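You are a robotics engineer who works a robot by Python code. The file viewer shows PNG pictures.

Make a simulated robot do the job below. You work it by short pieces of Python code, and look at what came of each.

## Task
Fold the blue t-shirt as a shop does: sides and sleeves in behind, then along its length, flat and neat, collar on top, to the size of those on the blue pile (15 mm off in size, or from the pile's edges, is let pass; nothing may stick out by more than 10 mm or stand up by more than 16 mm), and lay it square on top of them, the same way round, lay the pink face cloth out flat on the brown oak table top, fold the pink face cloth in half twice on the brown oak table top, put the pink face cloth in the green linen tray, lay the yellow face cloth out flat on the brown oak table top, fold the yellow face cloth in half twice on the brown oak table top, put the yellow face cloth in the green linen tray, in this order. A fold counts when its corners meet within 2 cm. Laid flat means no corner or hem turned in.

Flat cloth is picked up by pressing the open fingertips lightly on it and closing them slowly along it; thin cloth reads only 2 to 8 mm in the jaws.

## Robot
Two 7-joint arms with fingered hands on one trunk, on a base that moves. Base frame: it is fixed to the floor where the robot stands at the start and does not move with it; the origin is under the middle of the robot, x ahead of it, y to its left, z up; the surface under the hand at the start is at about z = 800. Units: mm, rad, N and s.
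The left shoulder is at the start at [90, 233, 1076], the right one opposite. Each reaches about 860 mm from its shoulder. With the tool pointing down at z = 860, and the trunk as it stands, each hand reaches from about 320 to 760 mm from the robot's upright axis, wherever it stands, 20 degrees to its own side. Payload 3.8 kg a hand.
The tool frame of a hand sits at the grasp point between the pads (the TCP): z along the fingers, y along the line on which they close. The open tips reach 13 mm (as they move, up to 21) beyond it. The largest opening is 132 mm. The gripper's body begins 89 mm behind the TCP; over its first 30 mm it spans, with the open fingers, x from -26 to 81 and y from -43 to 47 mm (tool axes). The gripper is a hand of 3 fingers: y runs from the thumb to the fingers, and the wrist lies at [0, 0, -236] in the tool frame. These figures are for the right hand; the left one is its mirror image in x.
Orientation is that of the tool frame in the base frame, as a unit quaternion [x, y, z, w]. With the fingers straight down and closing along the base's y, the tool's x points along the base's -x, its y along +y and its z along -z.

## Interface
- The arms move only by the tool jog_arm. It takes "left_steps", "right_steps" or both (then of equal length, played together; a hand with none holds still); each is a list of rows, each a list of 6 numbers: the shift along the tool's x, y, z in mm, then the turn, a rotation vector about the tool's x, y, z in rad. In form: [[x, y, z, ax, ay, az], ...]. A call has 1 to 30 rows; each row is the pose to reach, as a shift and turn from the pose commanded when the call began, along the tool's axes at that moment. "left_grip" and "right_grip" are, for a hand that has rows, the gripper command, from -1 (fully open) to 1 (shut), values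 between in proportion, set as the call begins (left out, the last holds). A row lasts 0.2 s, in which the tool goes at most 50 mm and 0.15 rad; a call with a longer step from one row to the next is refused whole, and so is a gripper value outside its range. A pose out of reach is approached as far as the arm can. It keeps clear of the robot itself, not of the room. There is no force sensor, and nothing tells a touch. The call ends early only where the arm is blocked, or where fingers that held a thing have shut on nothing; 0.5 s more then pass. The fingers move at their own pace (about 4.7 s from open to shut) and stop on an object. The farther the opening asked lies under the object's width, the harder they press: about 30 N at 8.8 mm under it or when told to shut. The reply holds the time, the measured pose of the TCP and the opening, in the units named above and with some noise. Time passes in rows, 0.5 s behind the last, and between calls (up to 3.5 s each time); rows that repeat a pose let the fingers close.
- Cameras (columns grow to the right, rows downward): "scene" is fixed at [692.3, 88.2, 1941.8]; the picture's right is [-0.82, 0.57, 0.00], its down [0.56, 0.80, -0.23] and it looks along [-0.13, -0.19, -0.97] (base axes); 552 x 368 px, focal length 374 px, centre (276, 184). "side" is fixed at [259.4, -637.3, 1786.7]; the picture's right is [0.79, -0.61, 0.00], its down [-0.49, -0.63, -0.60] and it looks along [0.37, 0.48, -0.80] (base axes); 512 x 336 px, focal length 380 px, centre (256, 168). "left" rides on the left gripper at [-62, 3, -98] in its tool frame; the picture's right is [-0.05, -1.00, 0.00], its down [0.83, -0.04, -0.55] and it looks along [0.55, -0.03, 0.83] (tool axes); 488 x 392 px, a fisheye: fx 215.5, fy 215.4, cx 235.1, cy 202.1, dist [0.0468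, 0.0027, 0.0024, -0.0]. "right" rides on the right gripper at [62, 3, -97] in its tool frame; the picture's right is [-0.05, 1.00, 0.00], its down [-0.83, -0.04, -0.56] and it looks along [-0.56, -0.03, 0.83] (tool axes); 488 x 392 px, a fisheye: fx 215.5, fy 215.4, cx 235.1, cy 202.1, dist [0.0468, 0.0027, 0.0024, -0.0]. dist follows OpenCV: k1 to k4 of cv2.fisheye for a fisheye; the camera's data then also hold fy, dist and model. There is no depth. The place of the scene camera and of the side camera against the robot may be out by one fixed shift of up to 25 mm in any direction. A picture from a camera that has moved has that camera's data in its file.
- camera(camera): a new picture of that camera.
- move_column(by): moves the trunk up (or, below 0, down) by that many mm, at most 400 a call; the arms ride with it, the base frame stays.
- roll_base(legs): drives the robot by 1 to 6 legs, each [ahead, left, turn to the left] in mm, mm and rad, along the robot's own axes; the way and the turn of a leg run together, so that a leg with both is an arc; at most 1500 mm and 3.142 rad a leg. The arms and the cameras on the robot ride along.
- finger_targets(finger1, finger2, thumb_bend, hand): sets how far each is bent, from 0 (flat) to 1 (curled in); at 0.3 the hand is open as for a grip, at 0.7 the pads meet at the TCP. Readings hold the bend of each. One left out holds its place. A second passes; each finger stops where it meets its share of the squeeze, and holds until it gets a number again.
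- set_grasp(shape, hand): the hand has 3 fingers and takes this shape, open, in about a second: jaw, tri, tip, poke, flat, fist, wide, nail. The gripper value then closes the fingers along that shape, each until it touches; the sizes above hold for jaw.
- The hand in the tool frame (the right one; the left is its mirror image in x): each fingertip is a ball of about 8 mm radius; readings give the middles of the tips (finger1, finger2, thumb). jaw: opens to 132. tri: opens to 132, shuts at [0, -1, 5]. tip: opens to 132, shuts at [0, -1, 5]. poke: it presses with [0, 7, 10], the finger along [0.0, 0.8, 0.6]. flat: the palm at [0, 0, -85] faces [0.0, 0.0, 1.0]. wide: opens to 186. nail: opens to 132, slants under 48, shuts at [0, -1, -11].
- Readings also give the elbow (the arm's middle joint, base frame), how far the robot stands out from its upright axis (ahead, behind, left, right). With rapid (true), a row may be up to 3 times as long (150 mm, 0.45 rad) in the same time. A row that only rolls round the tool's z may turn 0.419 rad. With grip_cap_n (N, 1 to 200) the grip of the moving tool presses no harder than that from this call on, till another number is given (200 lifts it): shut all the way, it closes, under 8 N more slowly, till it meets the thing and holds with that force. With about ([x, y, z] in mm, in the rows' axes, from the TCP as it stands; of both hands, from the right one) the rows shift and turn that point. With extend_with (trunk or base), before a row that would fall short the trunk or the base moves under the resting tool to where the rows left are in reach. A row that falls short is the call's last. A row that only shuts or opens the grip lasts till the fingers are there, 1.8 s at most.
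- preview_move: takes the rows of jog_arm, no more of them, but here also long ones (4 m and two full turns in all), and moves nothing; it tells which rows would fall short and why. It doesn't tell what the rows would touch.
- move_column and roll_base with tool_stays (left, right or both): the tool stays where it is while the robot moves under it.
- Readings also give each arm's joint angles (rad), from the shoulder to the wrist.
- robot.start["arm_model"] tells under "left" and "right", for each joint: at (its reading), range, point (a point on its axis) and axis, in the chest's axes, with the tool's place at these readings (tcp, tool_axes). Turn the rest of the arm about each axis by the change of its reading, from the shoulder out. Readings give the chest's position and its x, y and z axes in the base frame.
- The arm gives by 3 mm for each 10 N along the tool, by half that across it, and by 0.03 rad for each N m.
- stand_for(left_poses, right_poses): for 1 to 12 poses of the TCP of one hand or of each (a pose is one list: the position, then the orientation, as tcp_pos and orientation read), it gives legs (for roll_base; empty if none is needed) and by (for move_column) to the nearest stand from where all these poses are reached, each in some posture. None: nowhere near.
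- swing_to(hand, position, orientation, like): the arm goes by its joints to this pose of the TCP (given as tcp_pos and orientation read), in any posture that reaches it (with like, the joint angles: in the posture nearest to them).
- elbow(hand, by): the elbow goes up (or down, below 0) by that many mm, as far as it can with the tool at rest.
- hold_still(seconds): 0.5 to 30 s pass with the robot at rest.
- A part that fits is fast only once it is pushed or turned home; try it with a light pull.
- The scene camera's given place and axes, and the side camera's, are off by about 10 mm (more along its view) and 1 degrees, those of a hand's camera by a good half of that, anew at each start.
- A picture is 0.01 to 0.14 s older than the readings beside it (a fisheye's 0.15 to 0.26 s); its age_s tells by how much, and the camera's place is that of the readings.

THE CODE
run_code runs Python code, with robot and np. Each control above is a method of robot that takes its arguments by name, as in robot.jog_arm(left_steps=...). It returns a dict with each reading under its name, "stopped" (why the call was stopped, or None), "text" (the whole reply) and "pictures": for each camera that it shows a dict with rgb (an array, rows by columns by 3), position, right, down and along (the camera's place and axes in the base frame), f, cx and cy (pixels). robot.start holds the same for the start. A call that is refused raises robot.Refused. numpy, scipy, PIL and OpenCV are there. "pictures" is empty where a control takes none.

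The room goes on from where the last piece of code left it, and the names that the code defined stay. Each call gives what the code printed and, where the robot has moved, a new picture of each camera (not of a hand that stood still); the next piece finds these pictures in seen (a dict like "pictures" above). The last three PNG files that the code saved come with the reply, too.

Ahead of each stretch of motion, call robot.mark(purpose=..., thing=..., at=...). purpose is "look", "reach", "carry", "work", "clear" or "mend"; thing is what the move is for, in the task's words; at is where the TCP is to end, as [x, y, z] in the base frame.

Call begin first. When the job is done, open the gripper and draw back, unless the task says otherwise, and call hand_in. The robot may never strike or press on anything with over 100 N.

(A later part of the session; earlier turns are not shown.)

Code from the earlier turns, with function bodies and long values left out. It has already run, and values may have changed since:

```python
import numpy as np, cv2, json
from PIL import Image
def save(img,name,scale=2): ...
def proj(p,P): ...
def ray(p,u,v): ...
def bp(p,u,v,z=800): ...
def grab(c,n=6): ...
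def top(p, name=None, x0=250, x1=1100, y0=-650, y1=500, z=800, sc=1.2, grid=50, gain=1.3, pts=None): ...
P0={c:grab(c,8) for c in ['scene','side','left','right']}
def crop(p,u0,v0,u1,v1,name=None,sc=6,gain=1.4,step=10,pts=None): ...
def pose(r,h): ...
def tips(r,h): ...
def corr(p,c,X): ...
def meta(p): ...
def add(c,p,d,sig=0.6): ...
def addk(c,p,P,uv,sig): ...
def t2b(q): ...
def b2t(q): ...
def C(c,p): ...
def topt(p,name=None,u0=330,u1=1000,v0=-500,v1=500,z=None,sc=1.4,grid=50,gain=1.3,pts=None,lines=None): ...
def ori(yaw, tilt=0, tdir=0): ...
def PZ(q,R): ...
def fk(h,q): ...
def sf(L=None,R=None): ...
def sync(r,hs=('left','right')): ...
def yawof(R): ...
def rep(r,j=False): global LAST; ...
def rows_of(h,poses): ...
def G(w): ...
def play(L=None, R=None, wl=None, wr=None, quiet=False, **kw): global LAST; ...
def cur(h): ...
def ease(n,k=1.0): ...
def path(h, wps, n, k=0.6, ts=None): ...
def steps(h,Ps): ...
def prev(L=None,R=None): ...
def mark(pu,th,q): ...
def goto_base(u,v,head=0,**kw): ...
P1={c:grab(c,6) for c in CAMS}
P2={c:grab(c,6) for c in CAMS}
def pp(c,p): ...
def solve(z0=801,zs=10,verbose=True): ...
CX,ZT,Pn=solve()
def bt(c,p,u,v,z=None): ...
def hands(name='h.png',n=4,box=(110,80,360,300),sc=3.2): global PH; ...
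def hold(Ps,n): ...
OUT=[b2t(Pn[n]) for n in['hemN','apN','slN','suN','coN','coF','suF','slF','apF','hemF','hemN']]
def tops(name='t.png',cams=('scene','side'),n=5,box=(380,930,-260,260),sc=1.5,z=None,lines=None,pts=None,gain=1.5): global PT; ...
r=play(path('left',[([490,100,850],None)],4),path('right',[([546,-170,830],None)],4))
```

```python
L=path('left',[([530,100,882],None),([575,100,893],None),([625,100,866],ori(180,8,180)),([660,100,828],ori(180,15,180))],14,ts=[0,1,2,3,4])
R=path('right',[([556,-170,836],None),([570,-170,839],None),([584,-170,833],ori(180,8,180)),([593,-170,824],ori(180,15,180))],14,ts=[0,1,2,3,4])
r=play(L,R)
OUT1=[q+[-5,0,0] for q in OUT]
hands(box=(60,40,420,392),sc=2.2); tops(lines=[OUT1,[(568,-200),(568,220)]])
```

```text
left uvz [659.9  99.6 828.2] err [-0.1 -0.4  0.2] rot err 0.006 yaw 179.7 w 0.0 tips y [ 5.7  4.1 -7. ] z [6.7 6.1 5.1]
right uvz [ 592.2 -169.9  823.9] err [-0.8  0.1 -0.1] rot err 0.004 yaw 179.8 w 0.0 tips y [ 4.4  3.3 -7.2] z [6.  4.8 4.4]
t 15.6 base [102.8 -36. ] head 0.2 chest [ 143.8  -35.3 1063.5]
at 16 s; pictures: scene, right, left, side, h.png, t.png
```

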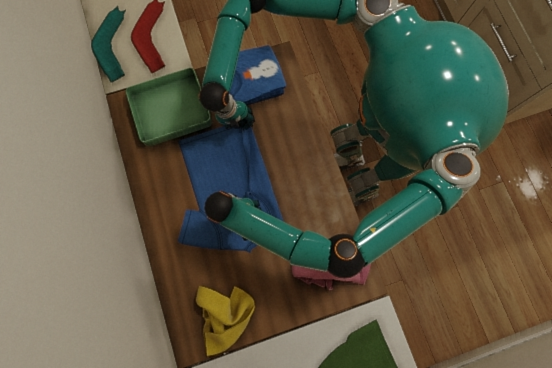

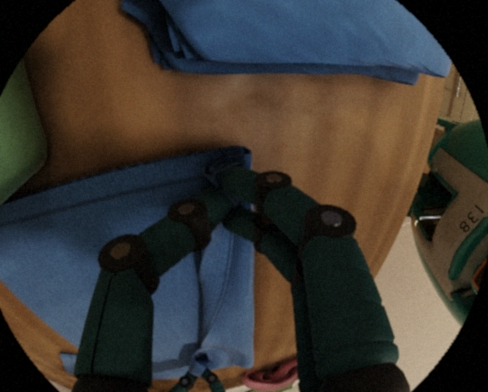

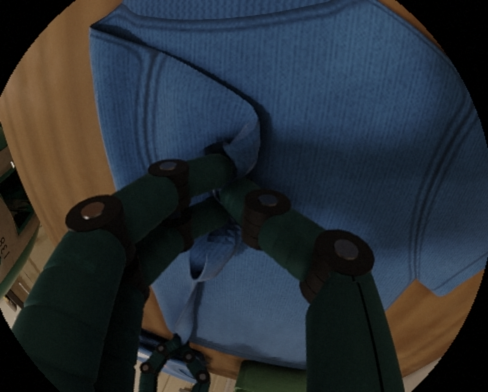

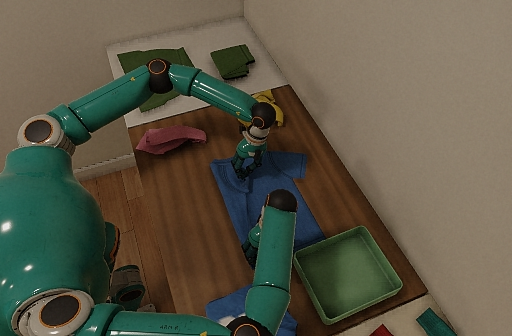

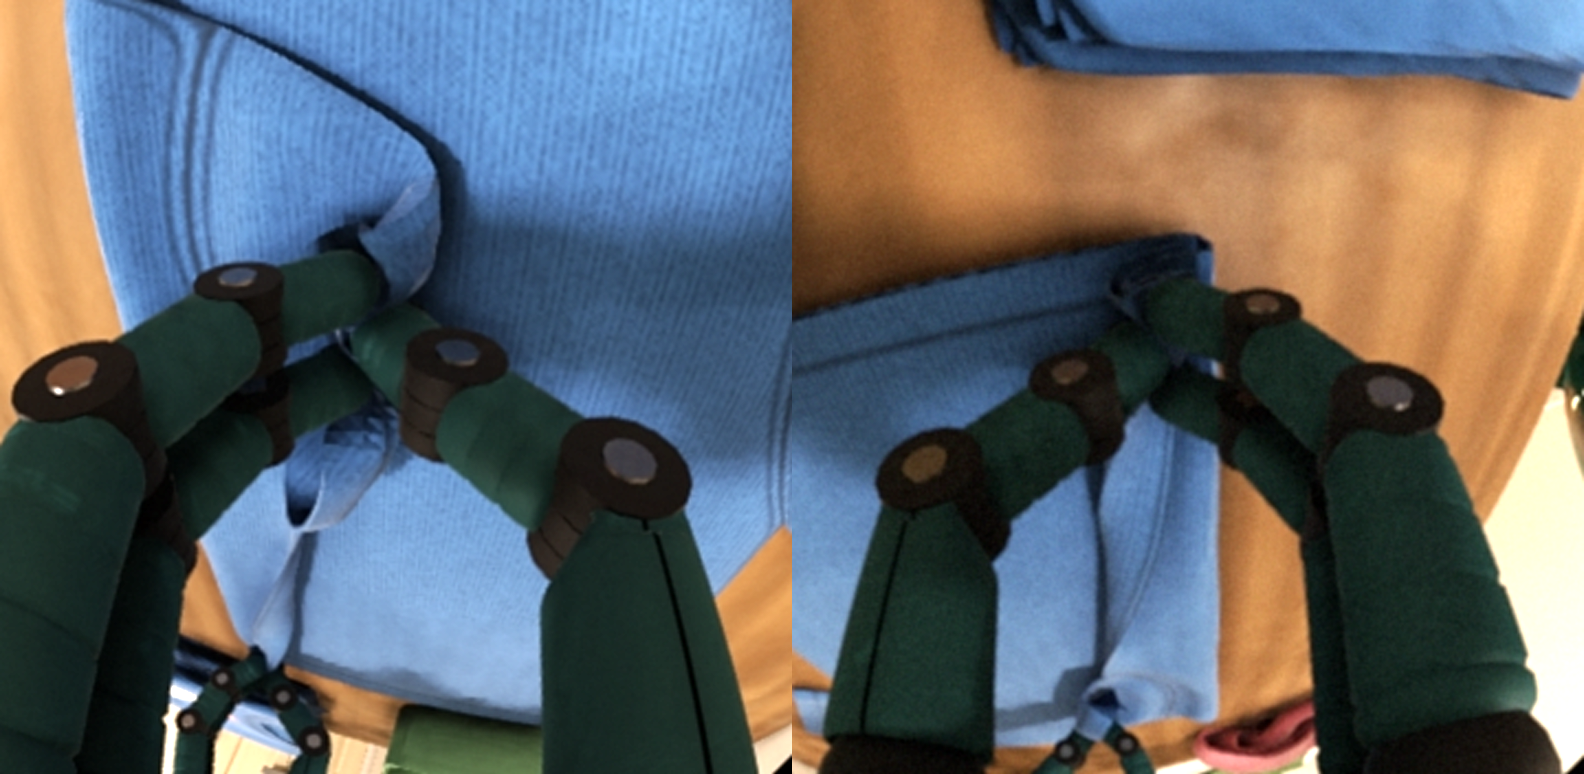

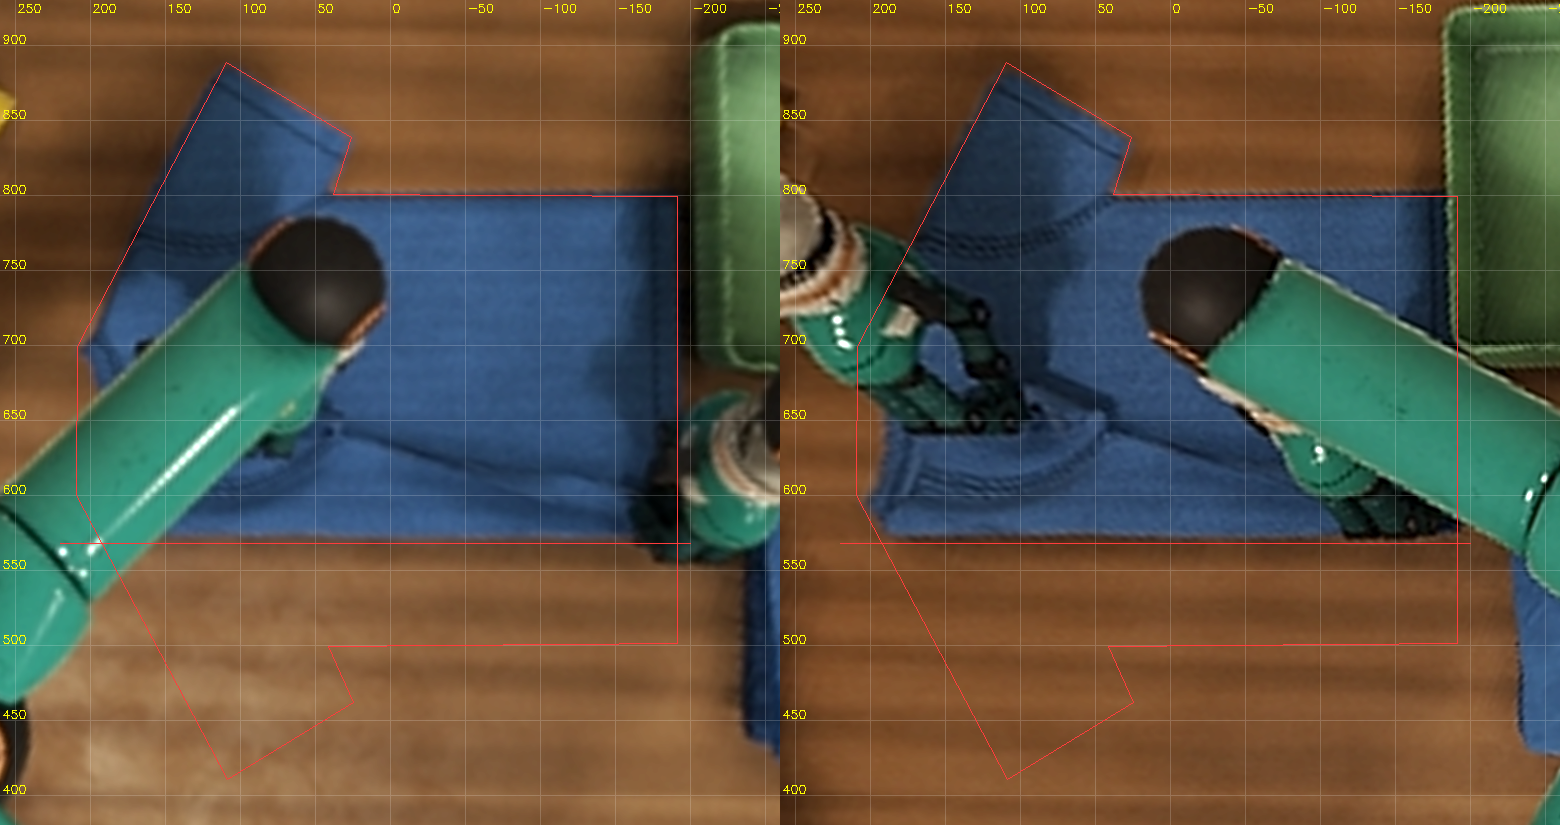

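```python
mark('clear','blue t-shirt',[700,100,860])
L=hold(path('left',[([674,100,828],ori(180,5,180))],6,k=0),1)
R=hold(path('right',[([607,-170,825],ori(180,5,180))],6,k=0),1)
r=play(L,R,wl=34,wr=34)
hands(box=(60,40,420,392),sc=2.2)
```

```text
left uvz [674.   99.8 828.7] err [-0.  -0.2  0.7] rot err 0.004 yaw -180.0 w 34.2 tips y [ 24.8  26.  -26.3] z [4.7 5.  3.9]
right uvz [ 606.5 -170.   825.2] err [-0.5  0.   0.2] rot err 0.004 yaw 179.8 w 35.1 tips y [ 25.   24.2 -25.3] z [4.6 5.3 4.3]
t 17.4 base [102.8 -36. ] head 0.2 chest [ 143.4  -35.4 1064. ]
at 18 s; pictures: scene, right, left, side, h.png
```

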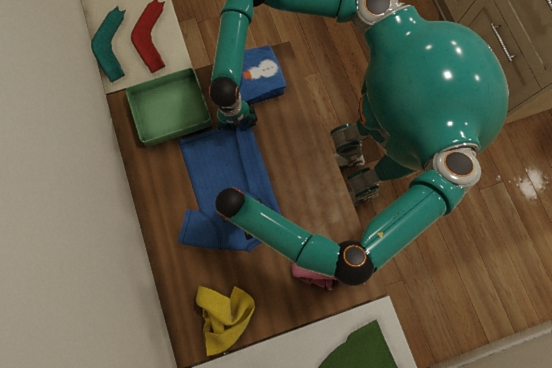

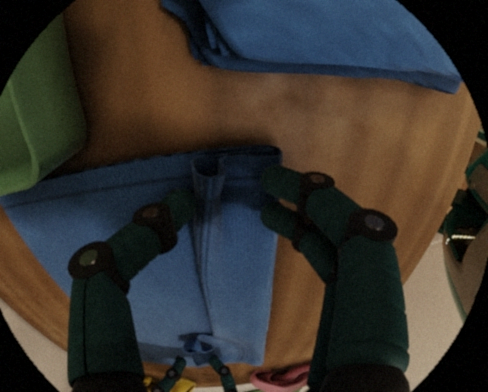

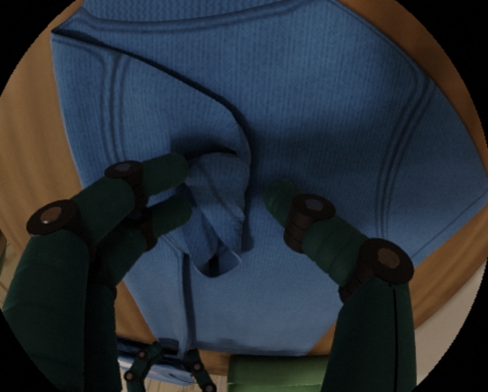

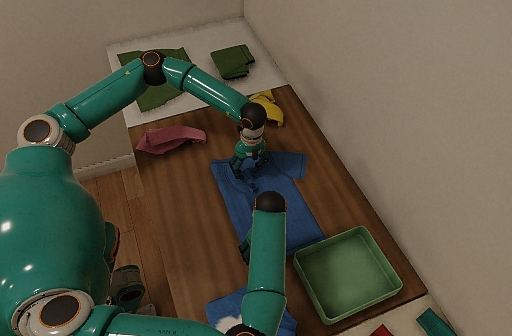

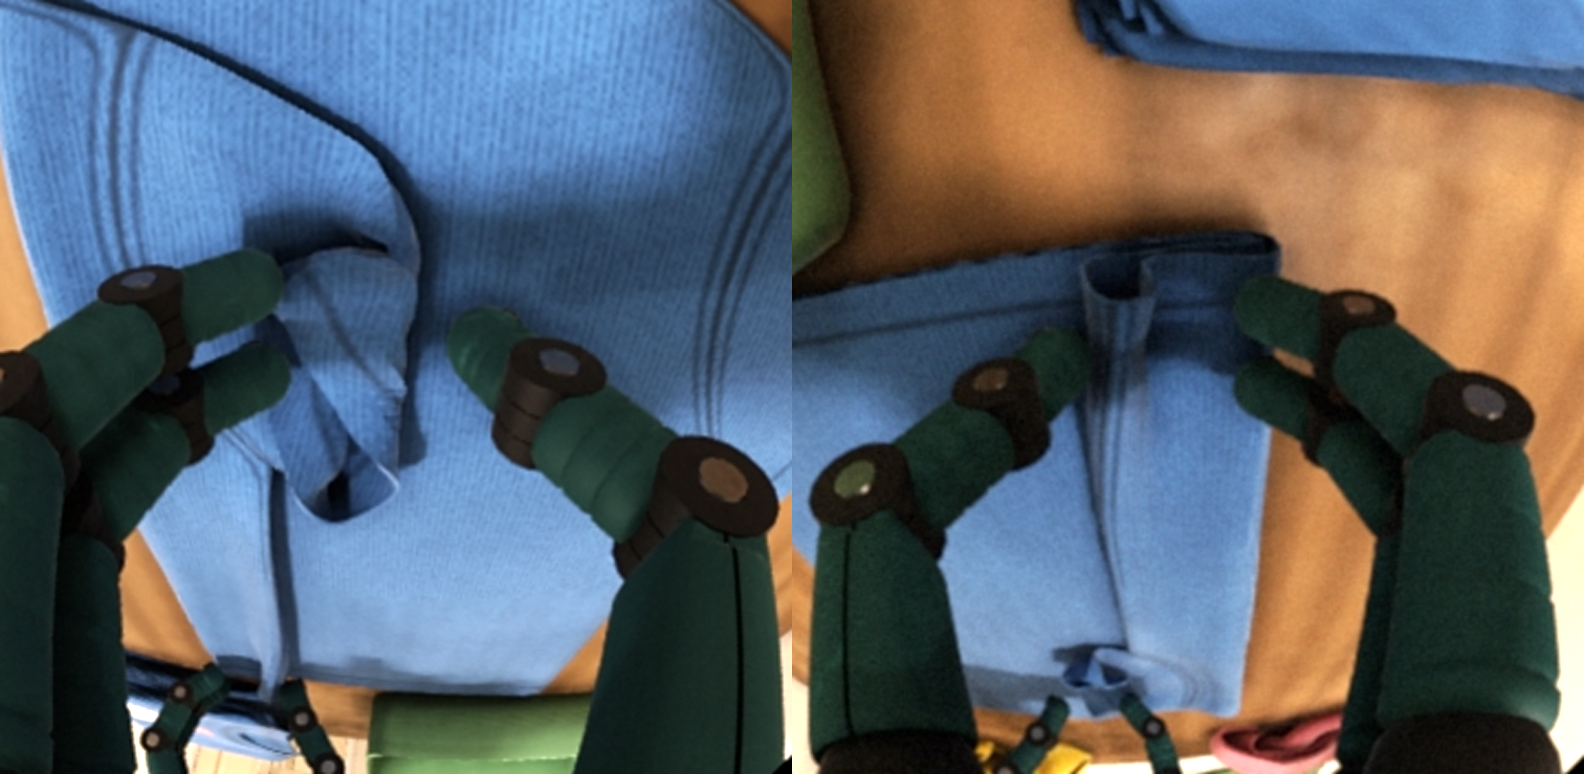

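```python
mark('work','blue t-shirt',[750,100,850])
L=path('left',[([674,100,821],ori(180)),([705,100,820.5],None),([738,100,820.5],None),([755,100,850],None)],14,ts=[0,1,2.2,3.4,4.4],k=0.3)
R=path('right',[([614,-170,821],ori(180)),([640,-170,819.5],None),([668,-170,819.5],None),([684,-168,850],None)],14,ts=[0,1,2.2,3.4,4.4],k=0.3)
prev(L,R)
```

```text
every row is in reach
left fingertips at the last pose, as now bent (base frame): [[732.0, -92.0, 845.0], [726.0, -115.0, 845.0], [778.0, -118.0, 846.0]]
right fingertips at the last pose, as now bent (base frame): [[584.0, -353.0, 845.0], [591.0, -330.0, 845.0], [636.0, -356.0, 846.0]]
at 18 s; pictures: scene, side
```

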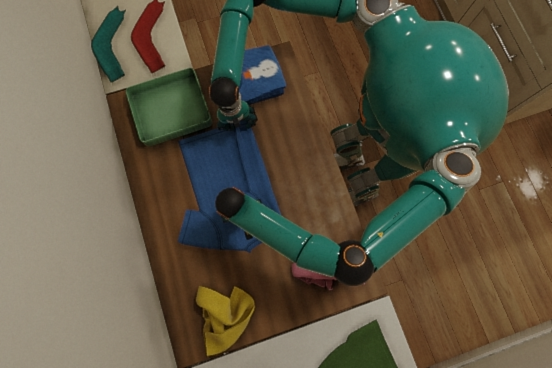

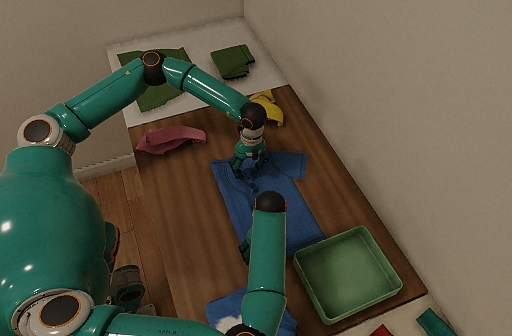

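```python
r=play(L,R)
hands(box=(60,20,420,372),sc=2.2); tops(lines=[OUT1,[(568,-200),(568,220)]])
```

```text
left uvz [755.2  99.6 850.4] err [ 0.2 -0.4  0.4] rot err 0.005 yaw 180.0 w 33.8 tips y [ 24.8  26.  -26.3] z [4.7 5.  3.9]
right uvz [ 683.7 -168.3  850.6] err [-0.3 -0.3  0.6] rot err 0.003 yaw 179.9 w 35.1 tips y [ 25.   24.2 -25.3] z [4.6 5.3 4.3]
t 20.8 base [102.8 -36. ] head 0.2 chest [ 143.5  -35.3 1063.2]
at 21 s; pictures: scene, right, left, side, h.png, t.png
```

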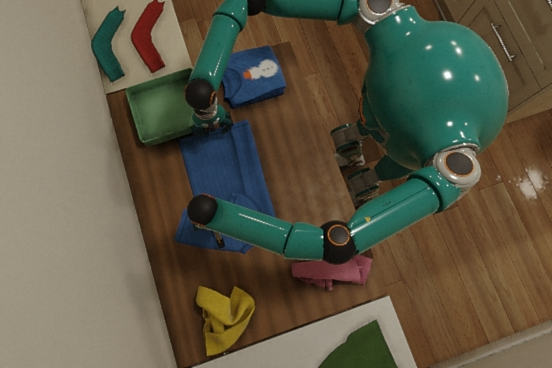

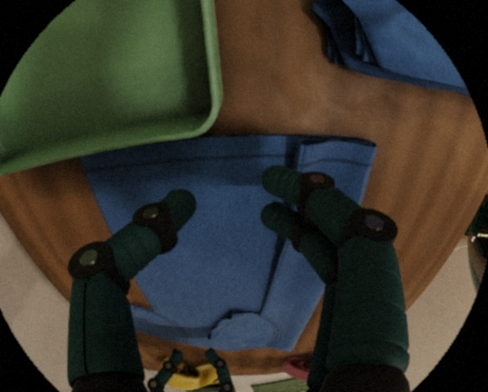

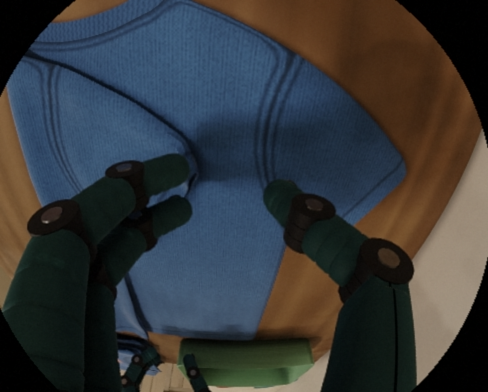

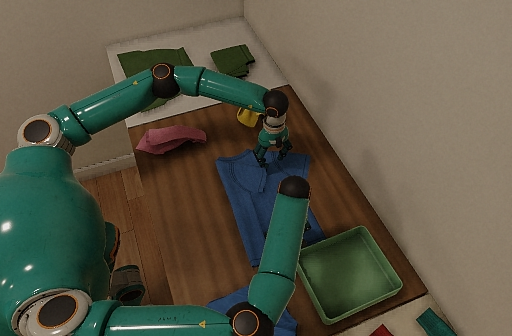

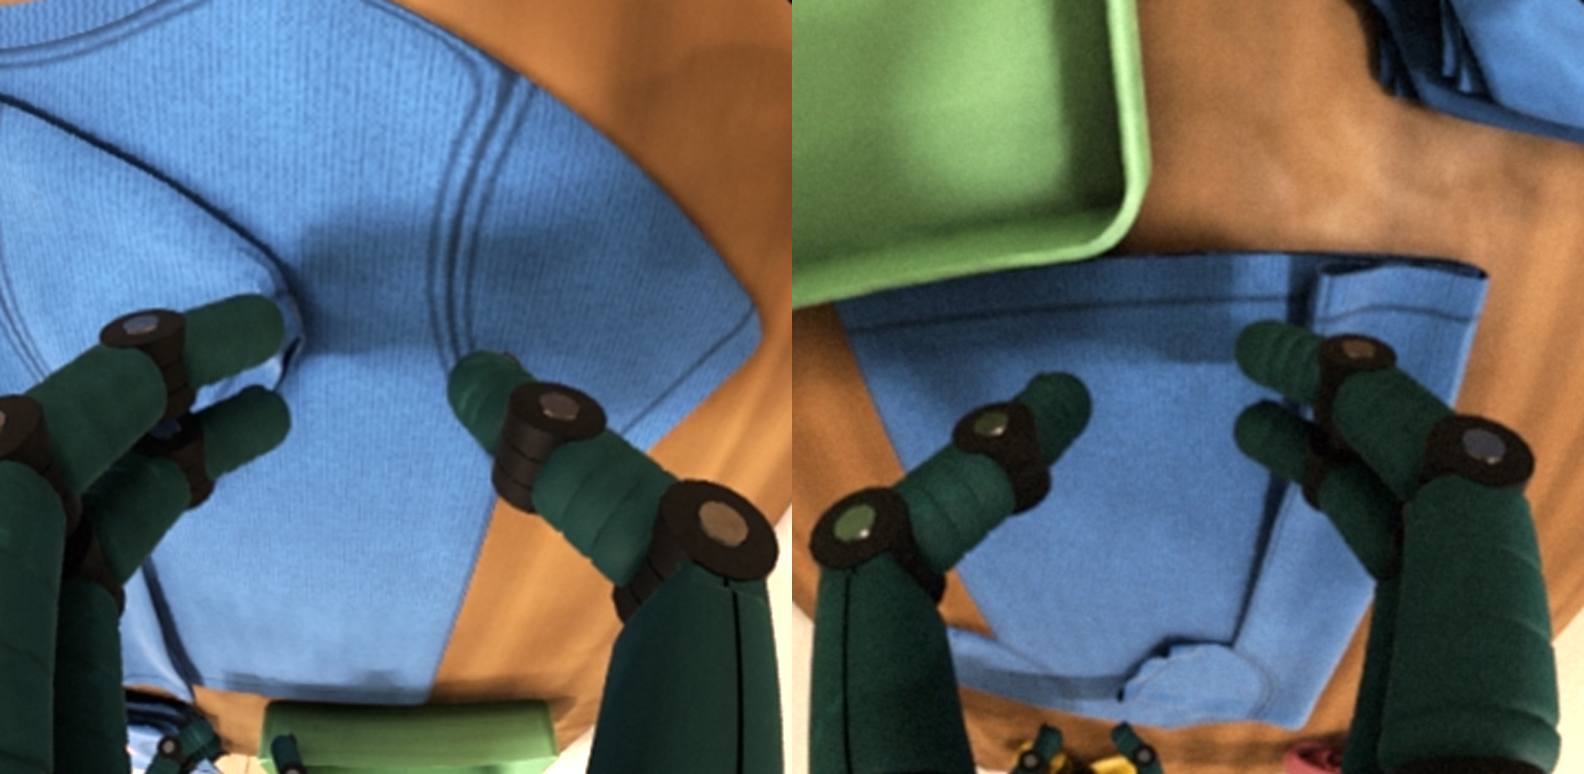

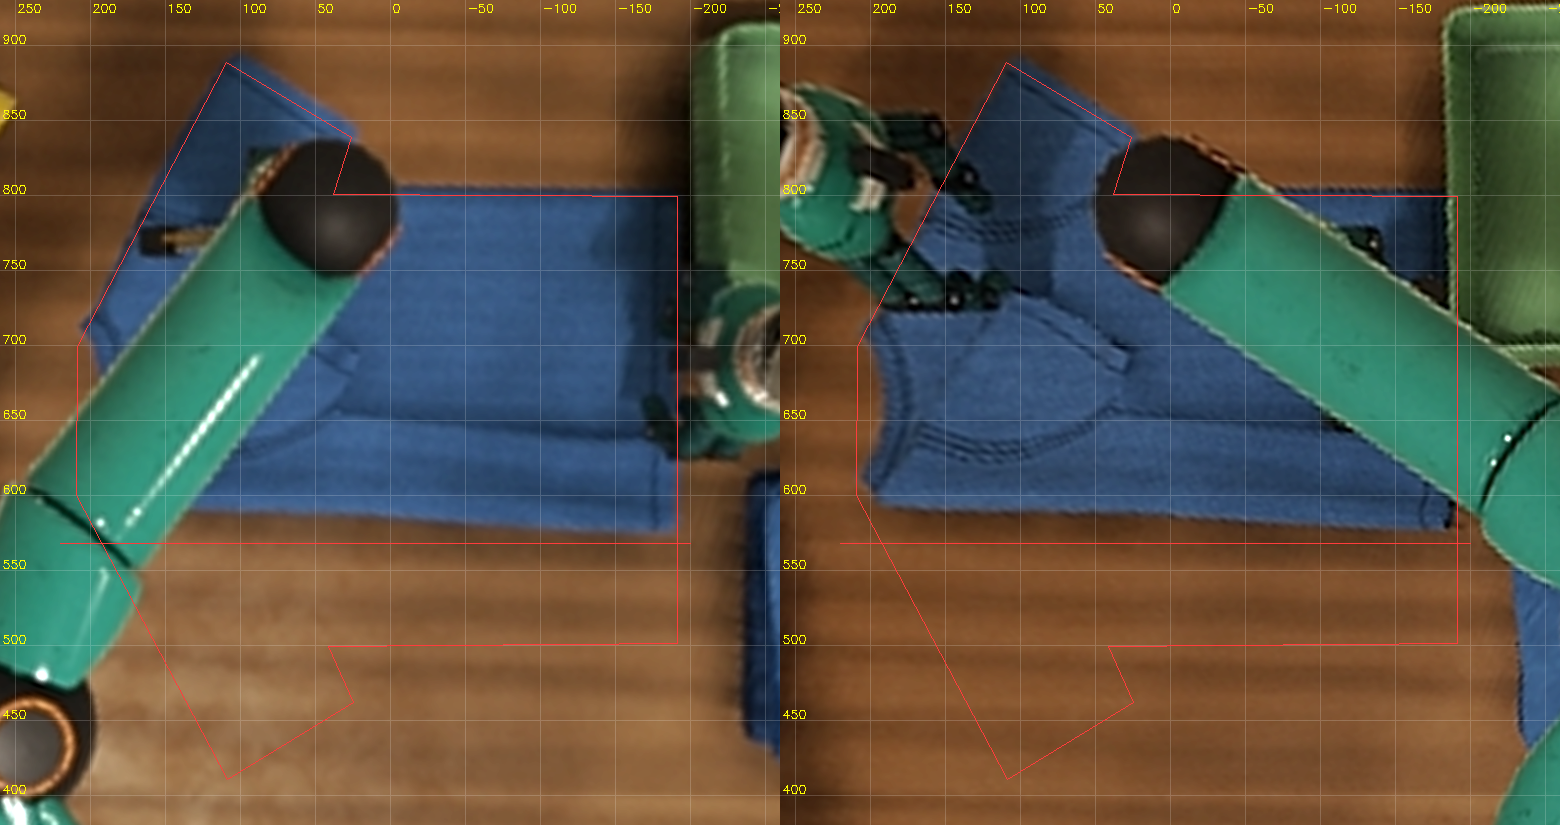

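```python
def tri(obs):
    A=np.zeros((3,3)); b=np.zeros(3)
    for c,p,(u,v) in obs:
        q=C(c,p); d=ray(q,u,v); M=np.eye(3)-np.outer(d,d); A+=M; b+=M@q['position']
    return np.linalg.solve(A,b)
c=C('scene',P0['scene']); d=ray(c,471,94); t=-c['position'][1]/d[1]; ctr=c['position']+t*d
ang=np.arccos(d@ray(c,471,21)); print(ctr,t*np.sin(ang))
crop(P1['left'],150,220,380,392,'a.png',sc=5,gain=2)
crop(PT['side'],0,120,200,336,'b.png',sc=5,gain=2)
print(b2t(tri([('left',P0['left'],(258,277)),('left',P1['left'],(258,277))])))
print(b2t(tri([('scene',P0['scene'],(399,118)),('left',P0['left'],(258,278))])))
print(sf(L=[PZ([856,95,815],ori(180)),PZ([620,95,830],ori(180))],R=[PZ([783,-168,815],ori(180))]))
```

```text
[-90.2   0.  876. ] 206.69791291147396
[-179.6  -61.1  518.7]
[ 65.5  -5.3 739.7]
legs: [[150.0, 0.0, 0.0]] by: 0.0
at 21 s; pictures: scene, side, a.png, b.png
```

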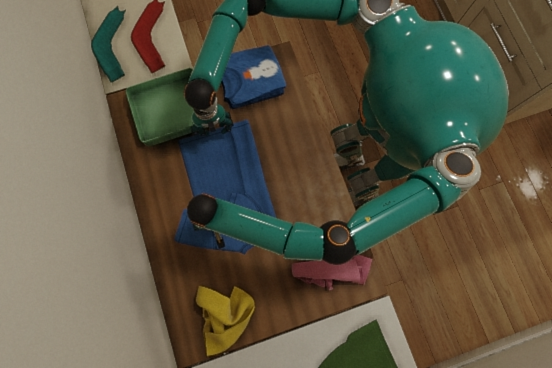

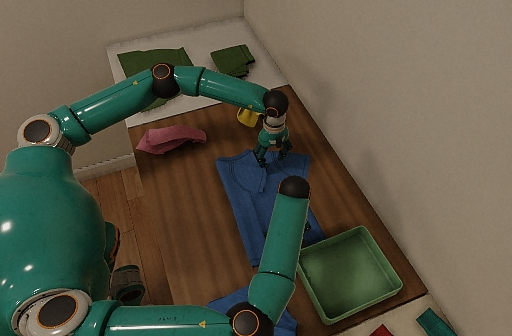

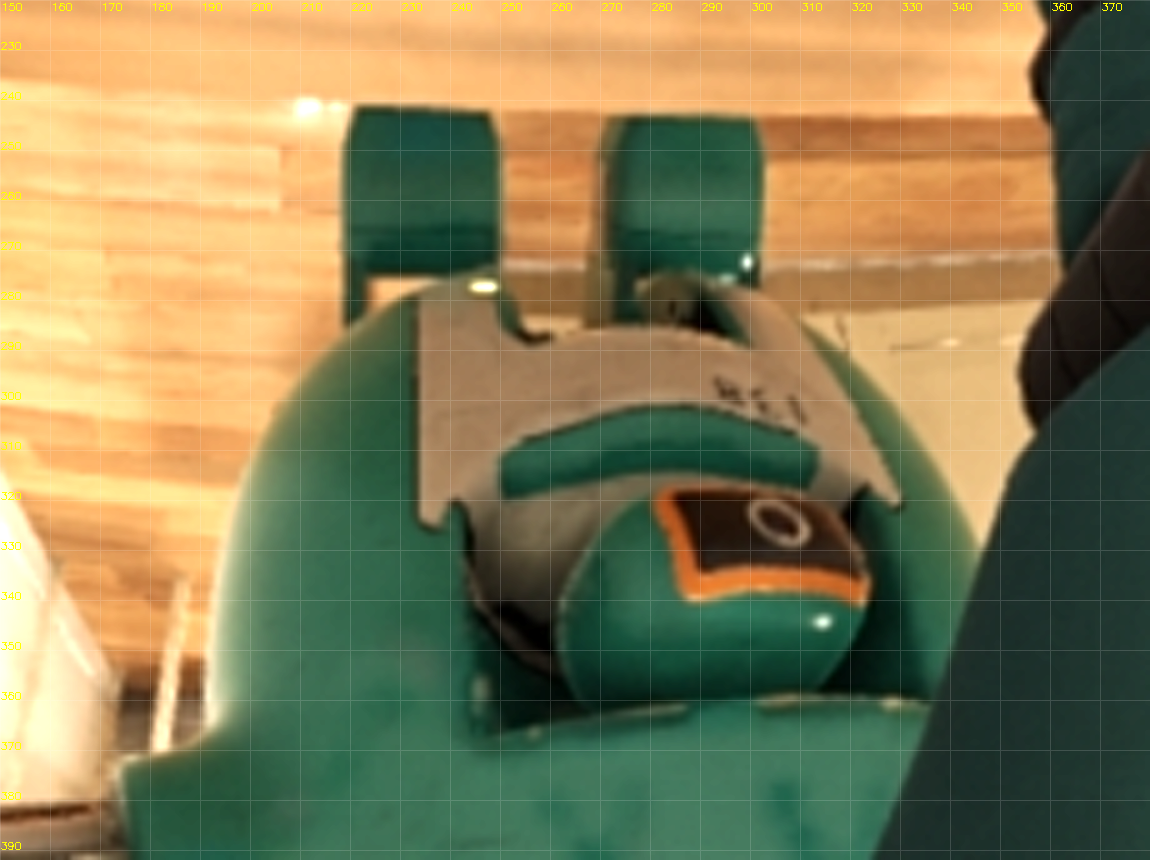

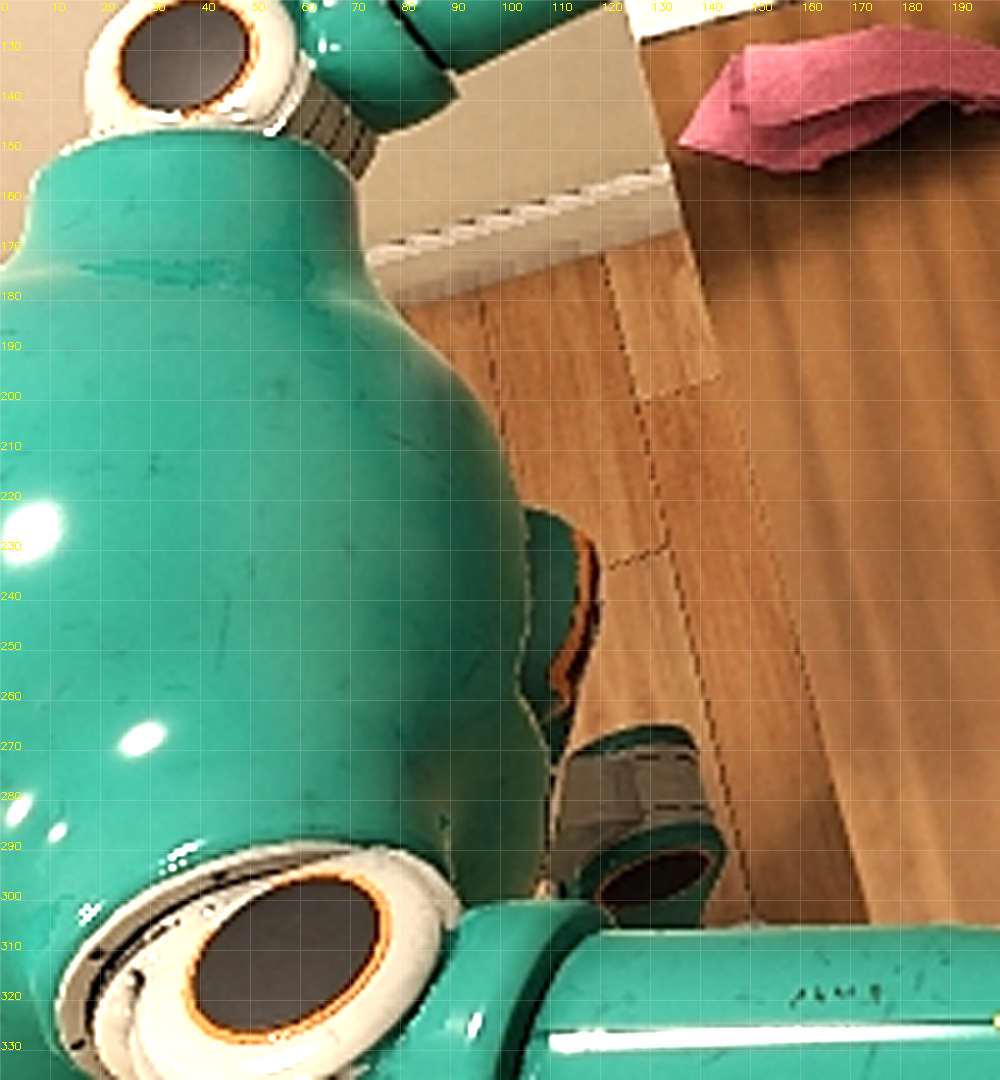

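```python
c=C('left',P0['left'])
for uv in[(303,338),(300,320),(280,301),(275,286),(255,278)]:
    d=ray(c,*uv); print(uv,c['position']+d*(-c['position'][1]/d[1]))
mark('reach','blue t-shirt',[860,105,850])
r=goto_base(212,-27)
hands(box=(60,20,420,372),sc=2.2); tops(lines=[OUT1,[(568,-200),(568,220)]])
```

```text
(303, 338) [218.5  -0.  973.1]
(300, 320) [219.8  -0.  942.1]
(280, 301) [117.2   0.  845.4]
(275, 286) [ 91.4   0.  787. ]
(255, 278) [-224.4    0.   531.9]
left uvz [863.2 105.7 849.9] err [0. 0. 0.] rot err 0.000 yaw 179.8 w 33.8 tips y [ 24.8  26.  -26.3] z [4.7 5.  3.9]
   q [2.12, 0.75, -1.6, 0.99, -1.3, 1.45, 0.67] elbow [ 613.9  268.5 1114. ]
right uvz [ 791.4 -161.1  850. ] err [0. 0. 0.] rot err 0.000 yaw 179.6 w 35.1 tips y [ 25.   24.2 -25.3] z [4.6 5.3 4.3]
   q [1.93, 0.92, -1.26, 1.45, 1.61, -1.58, -2.18] elbow [ 594.9 -388.  1081.9]
t 22.3 base [205.6 -30.1] head -0.3 chest [ 252.1  -26.8 1063.3]
at 22 s; pictures: scene, right, left, side, h.png, t.png
```

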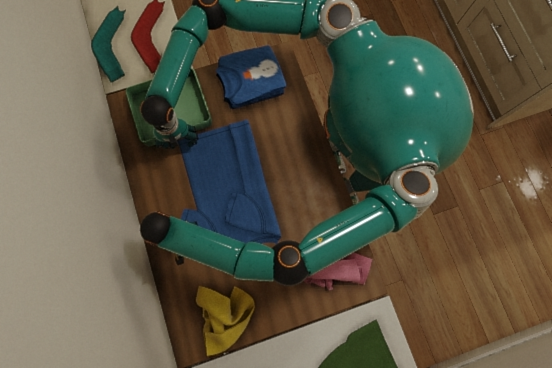

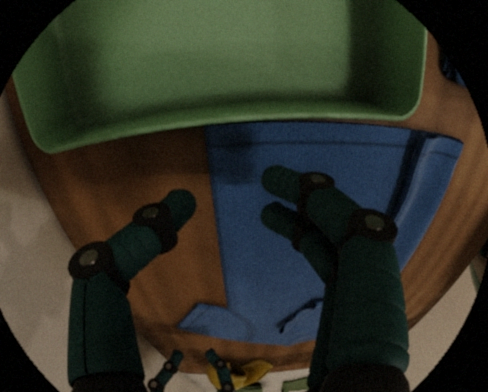

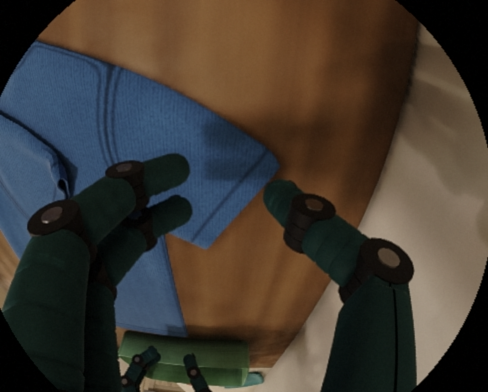

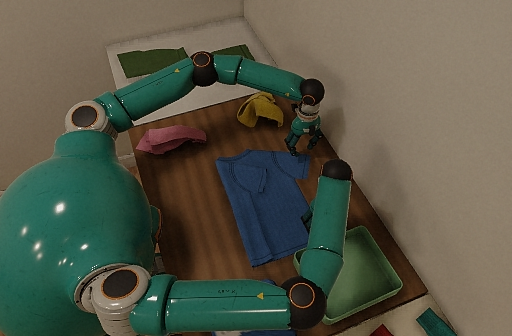

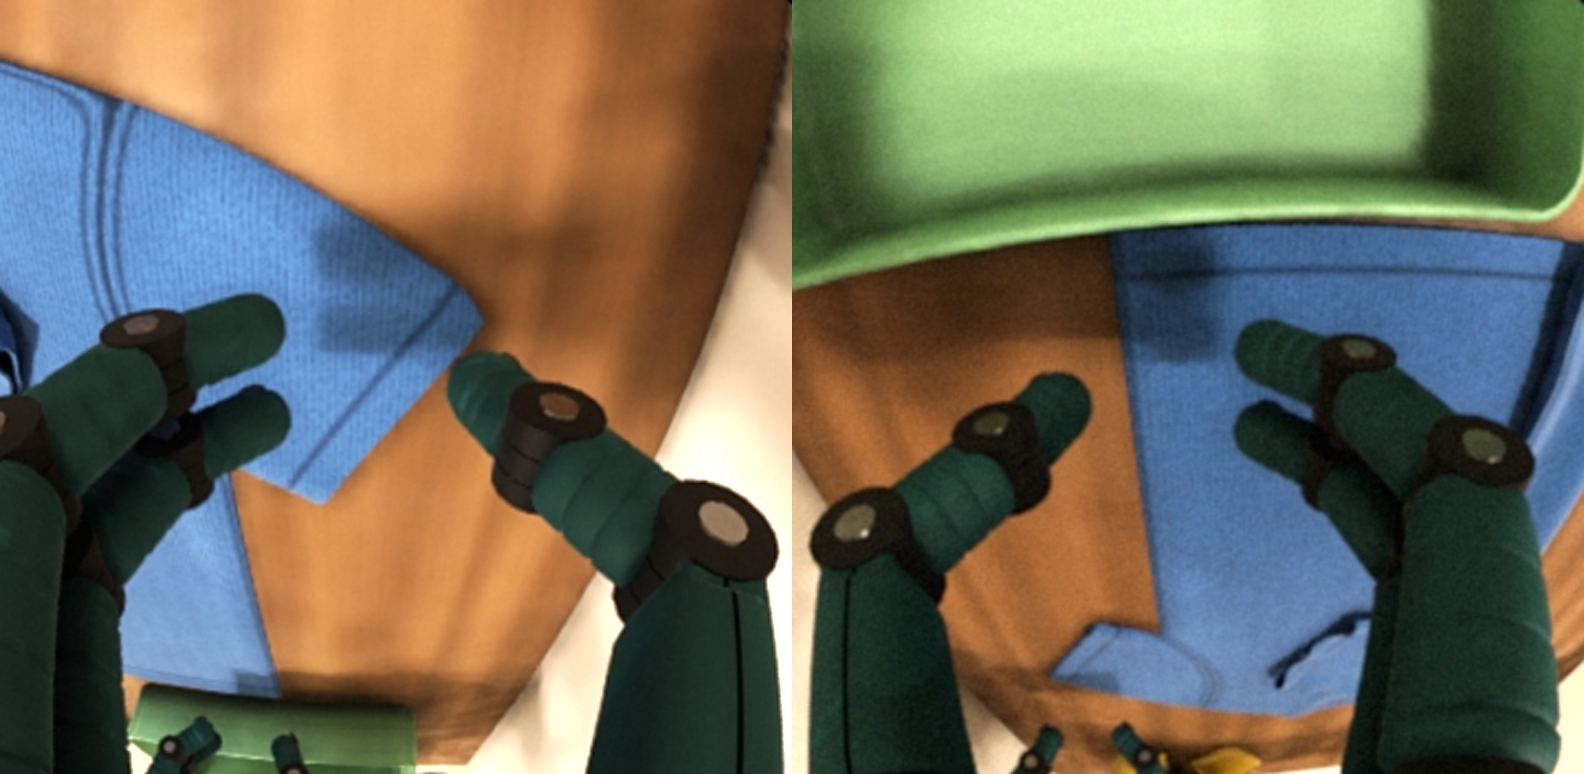

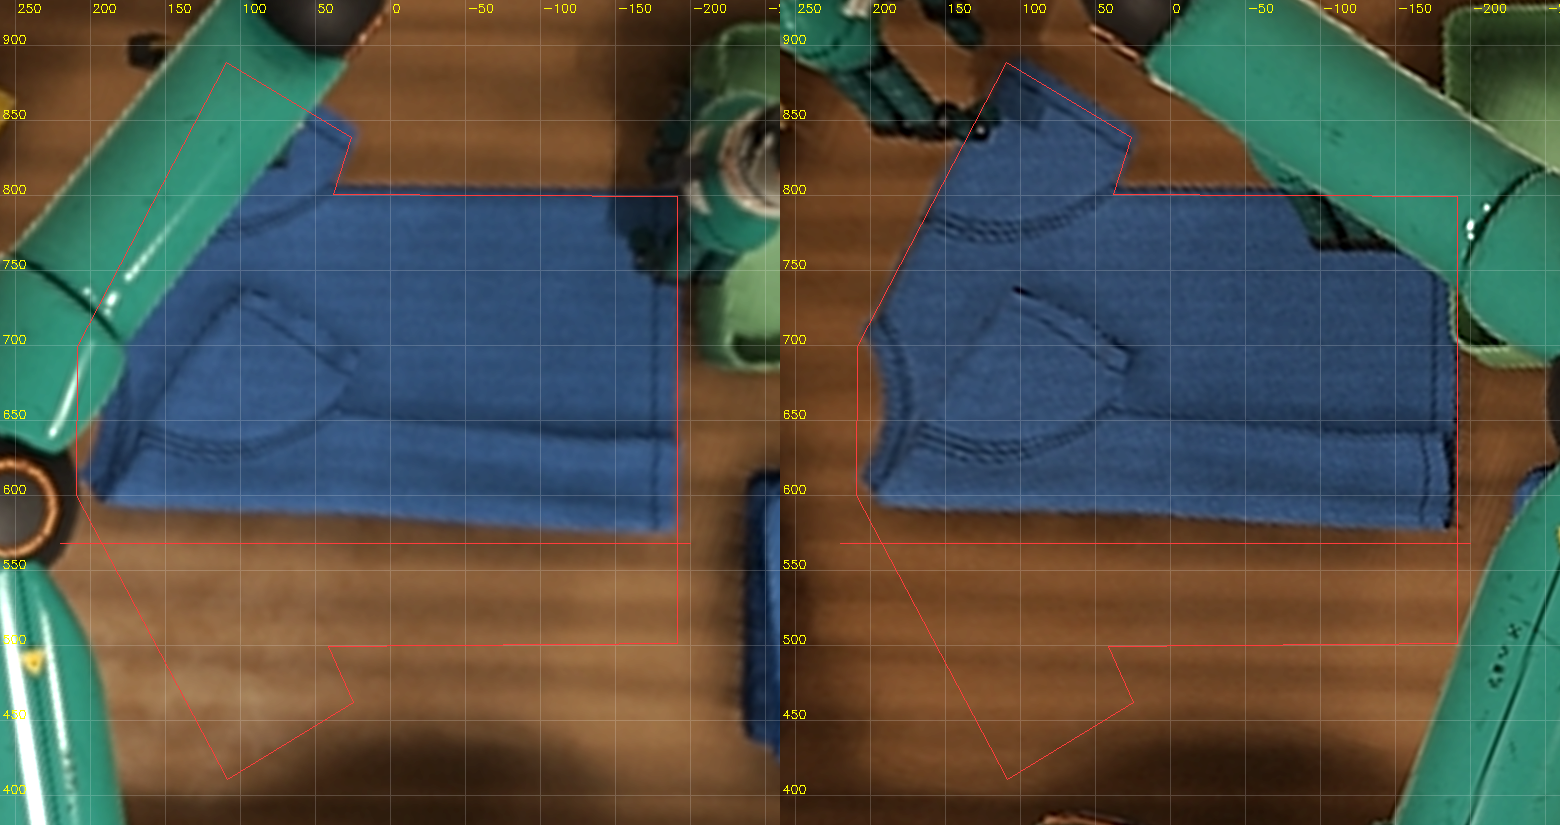

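```python
a=[topt(C(c,p),None,400,650,-430,-210,z=z,sc=3,grid=20,gain=1.9) for c,p,z in[('scene',P1['scene'],831),('right',P1['right'],831)]]
Image.fromarray(np.hstack(a)).save('a.png')
crop(P2['left'],200,325,330,392,'b.png',sc=10,gain=2.5,step=0)
crop(P1['left'],380,110,488,240,'c.png',sc=8,gain=2.5,step=0);
```

```text
at 22 s; pictures: a.png, b.png, c.png
```

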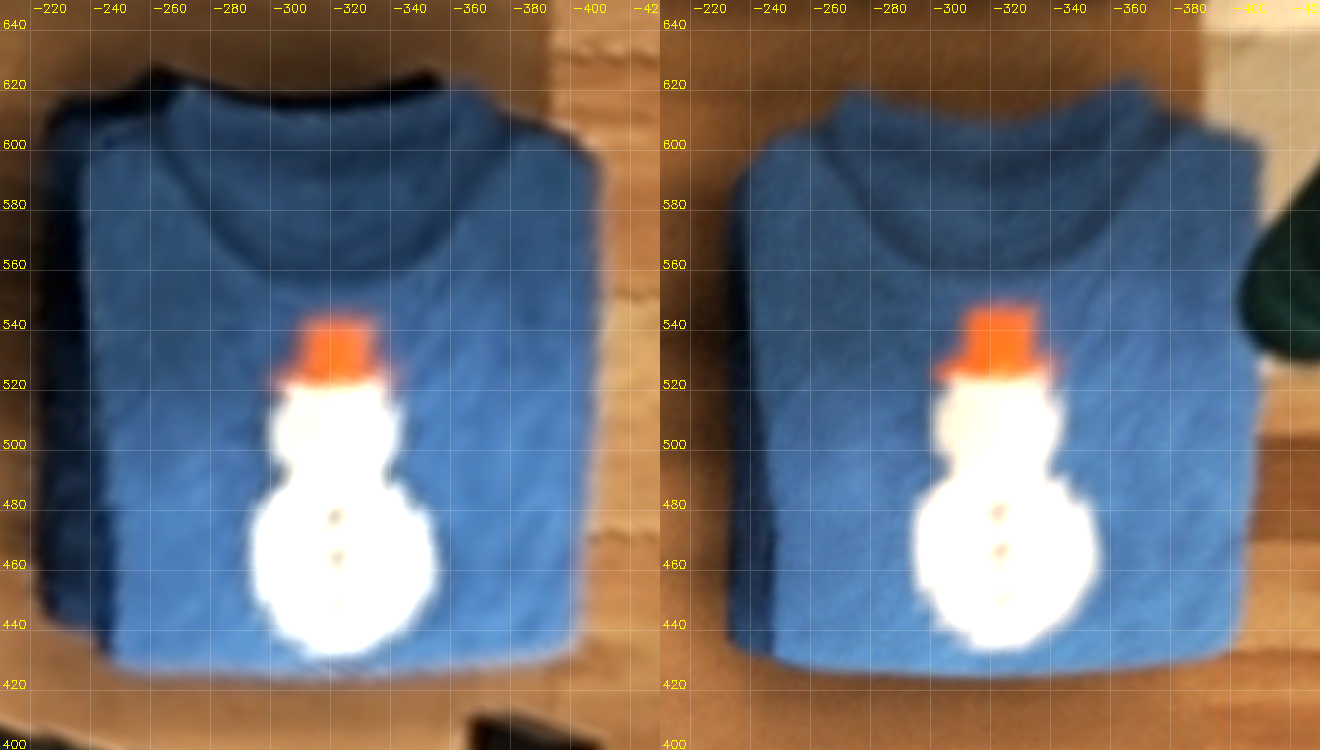

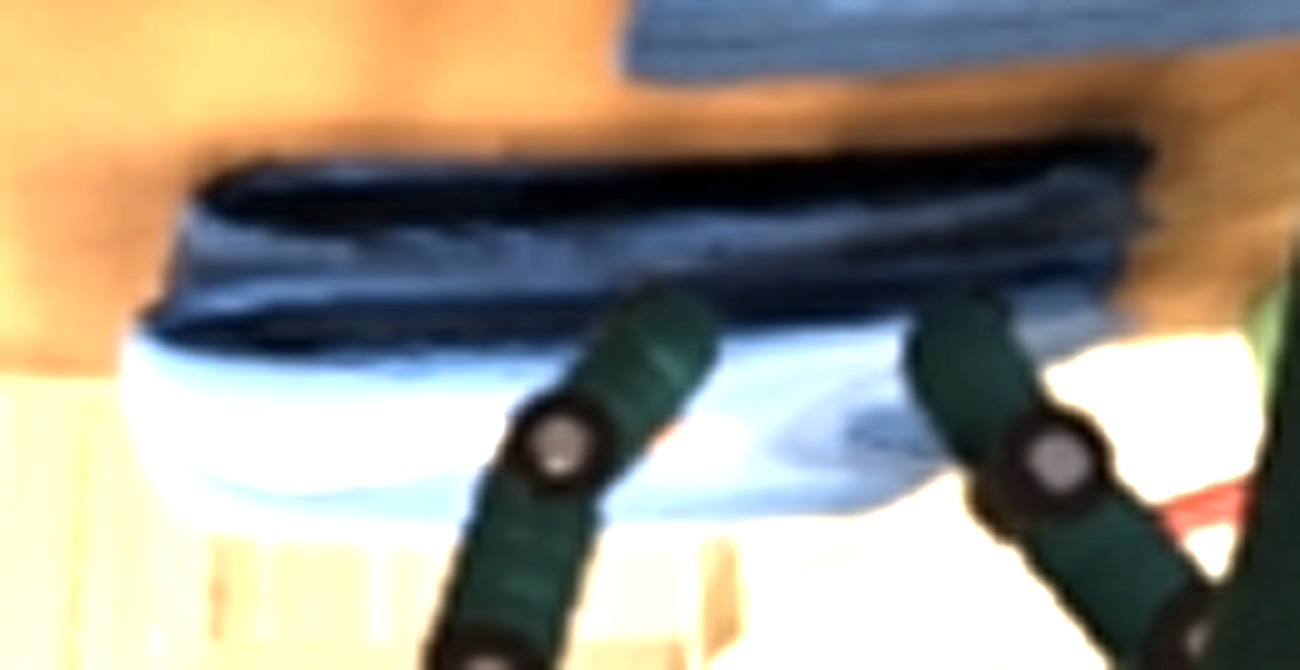

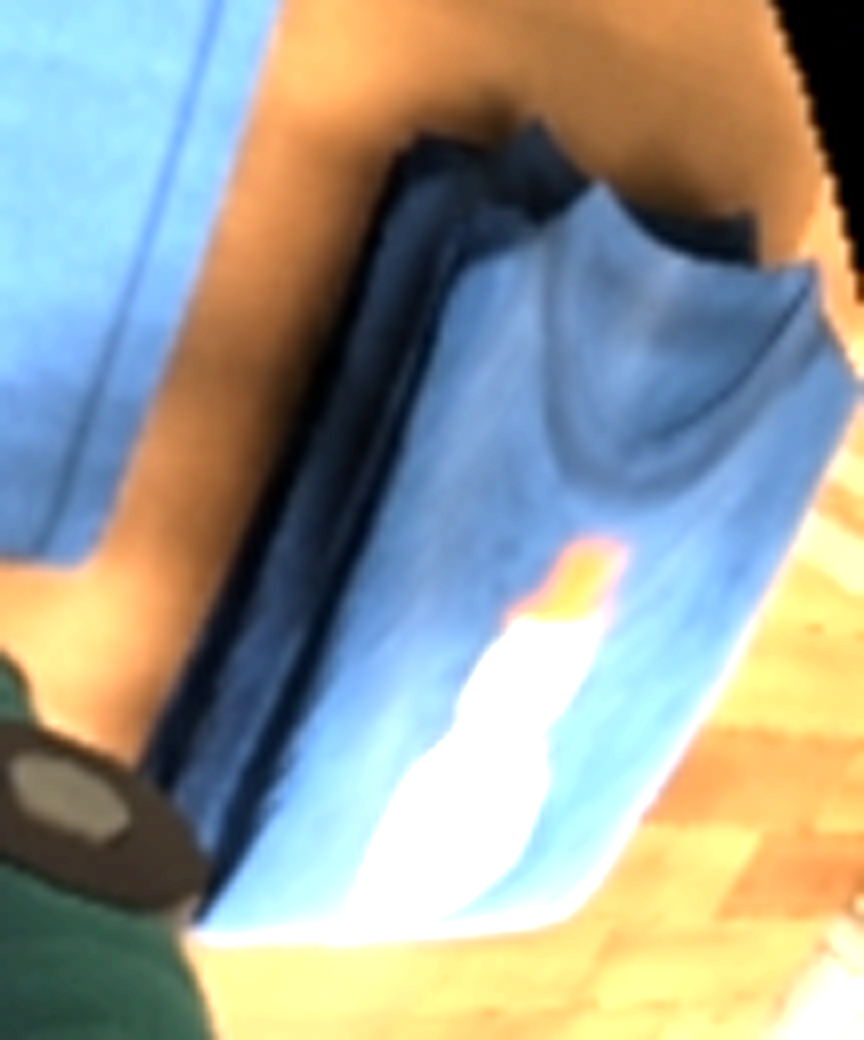

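```python
mark('mend','blue t-shirt',[727,101,818])
r=play(L=path('left',[([760,102,848],ori(180)),([728,101,832],None)],7),wl=18)
def hand(c,name='h.png',box=(60,20,420,372),sc=3,gain=2,step=20,pts=None,n=4):
    PH[c]=grab(c,n); crop(PH[c],*box,name,sc=sc,gain=gain,step=step,pts=pts)
hand('left',box=(120,80,340,300),sc=5,step=10)
topt(C('left',PH['left']),'t.png',600,820,0,220,z=807,sc=4,grid=20,gain=2);
```

```text
left uvz [727.7 101.4 832.2] err [-0.3  0.4  0.2] rot err 0.004 yaw 179.8 w 17.3 tips y [ 17.4  17.1 -18. ] z [5.6 6.3 3.6]
right uvz [ 791.2 -161.   850.5] err [-0.2  0.   0.5] rot err 0.000 yaw 179.6 w 35.1 tips y [ 25.   24.2 -25.3] z [4.6 5.3 4.3]
t 24.1 base [206. -30.] head -0.3 chest [ 251.7  -26.7 1063.3]
at 24 s; pictures: scene, left, side, h.png, t.png
```

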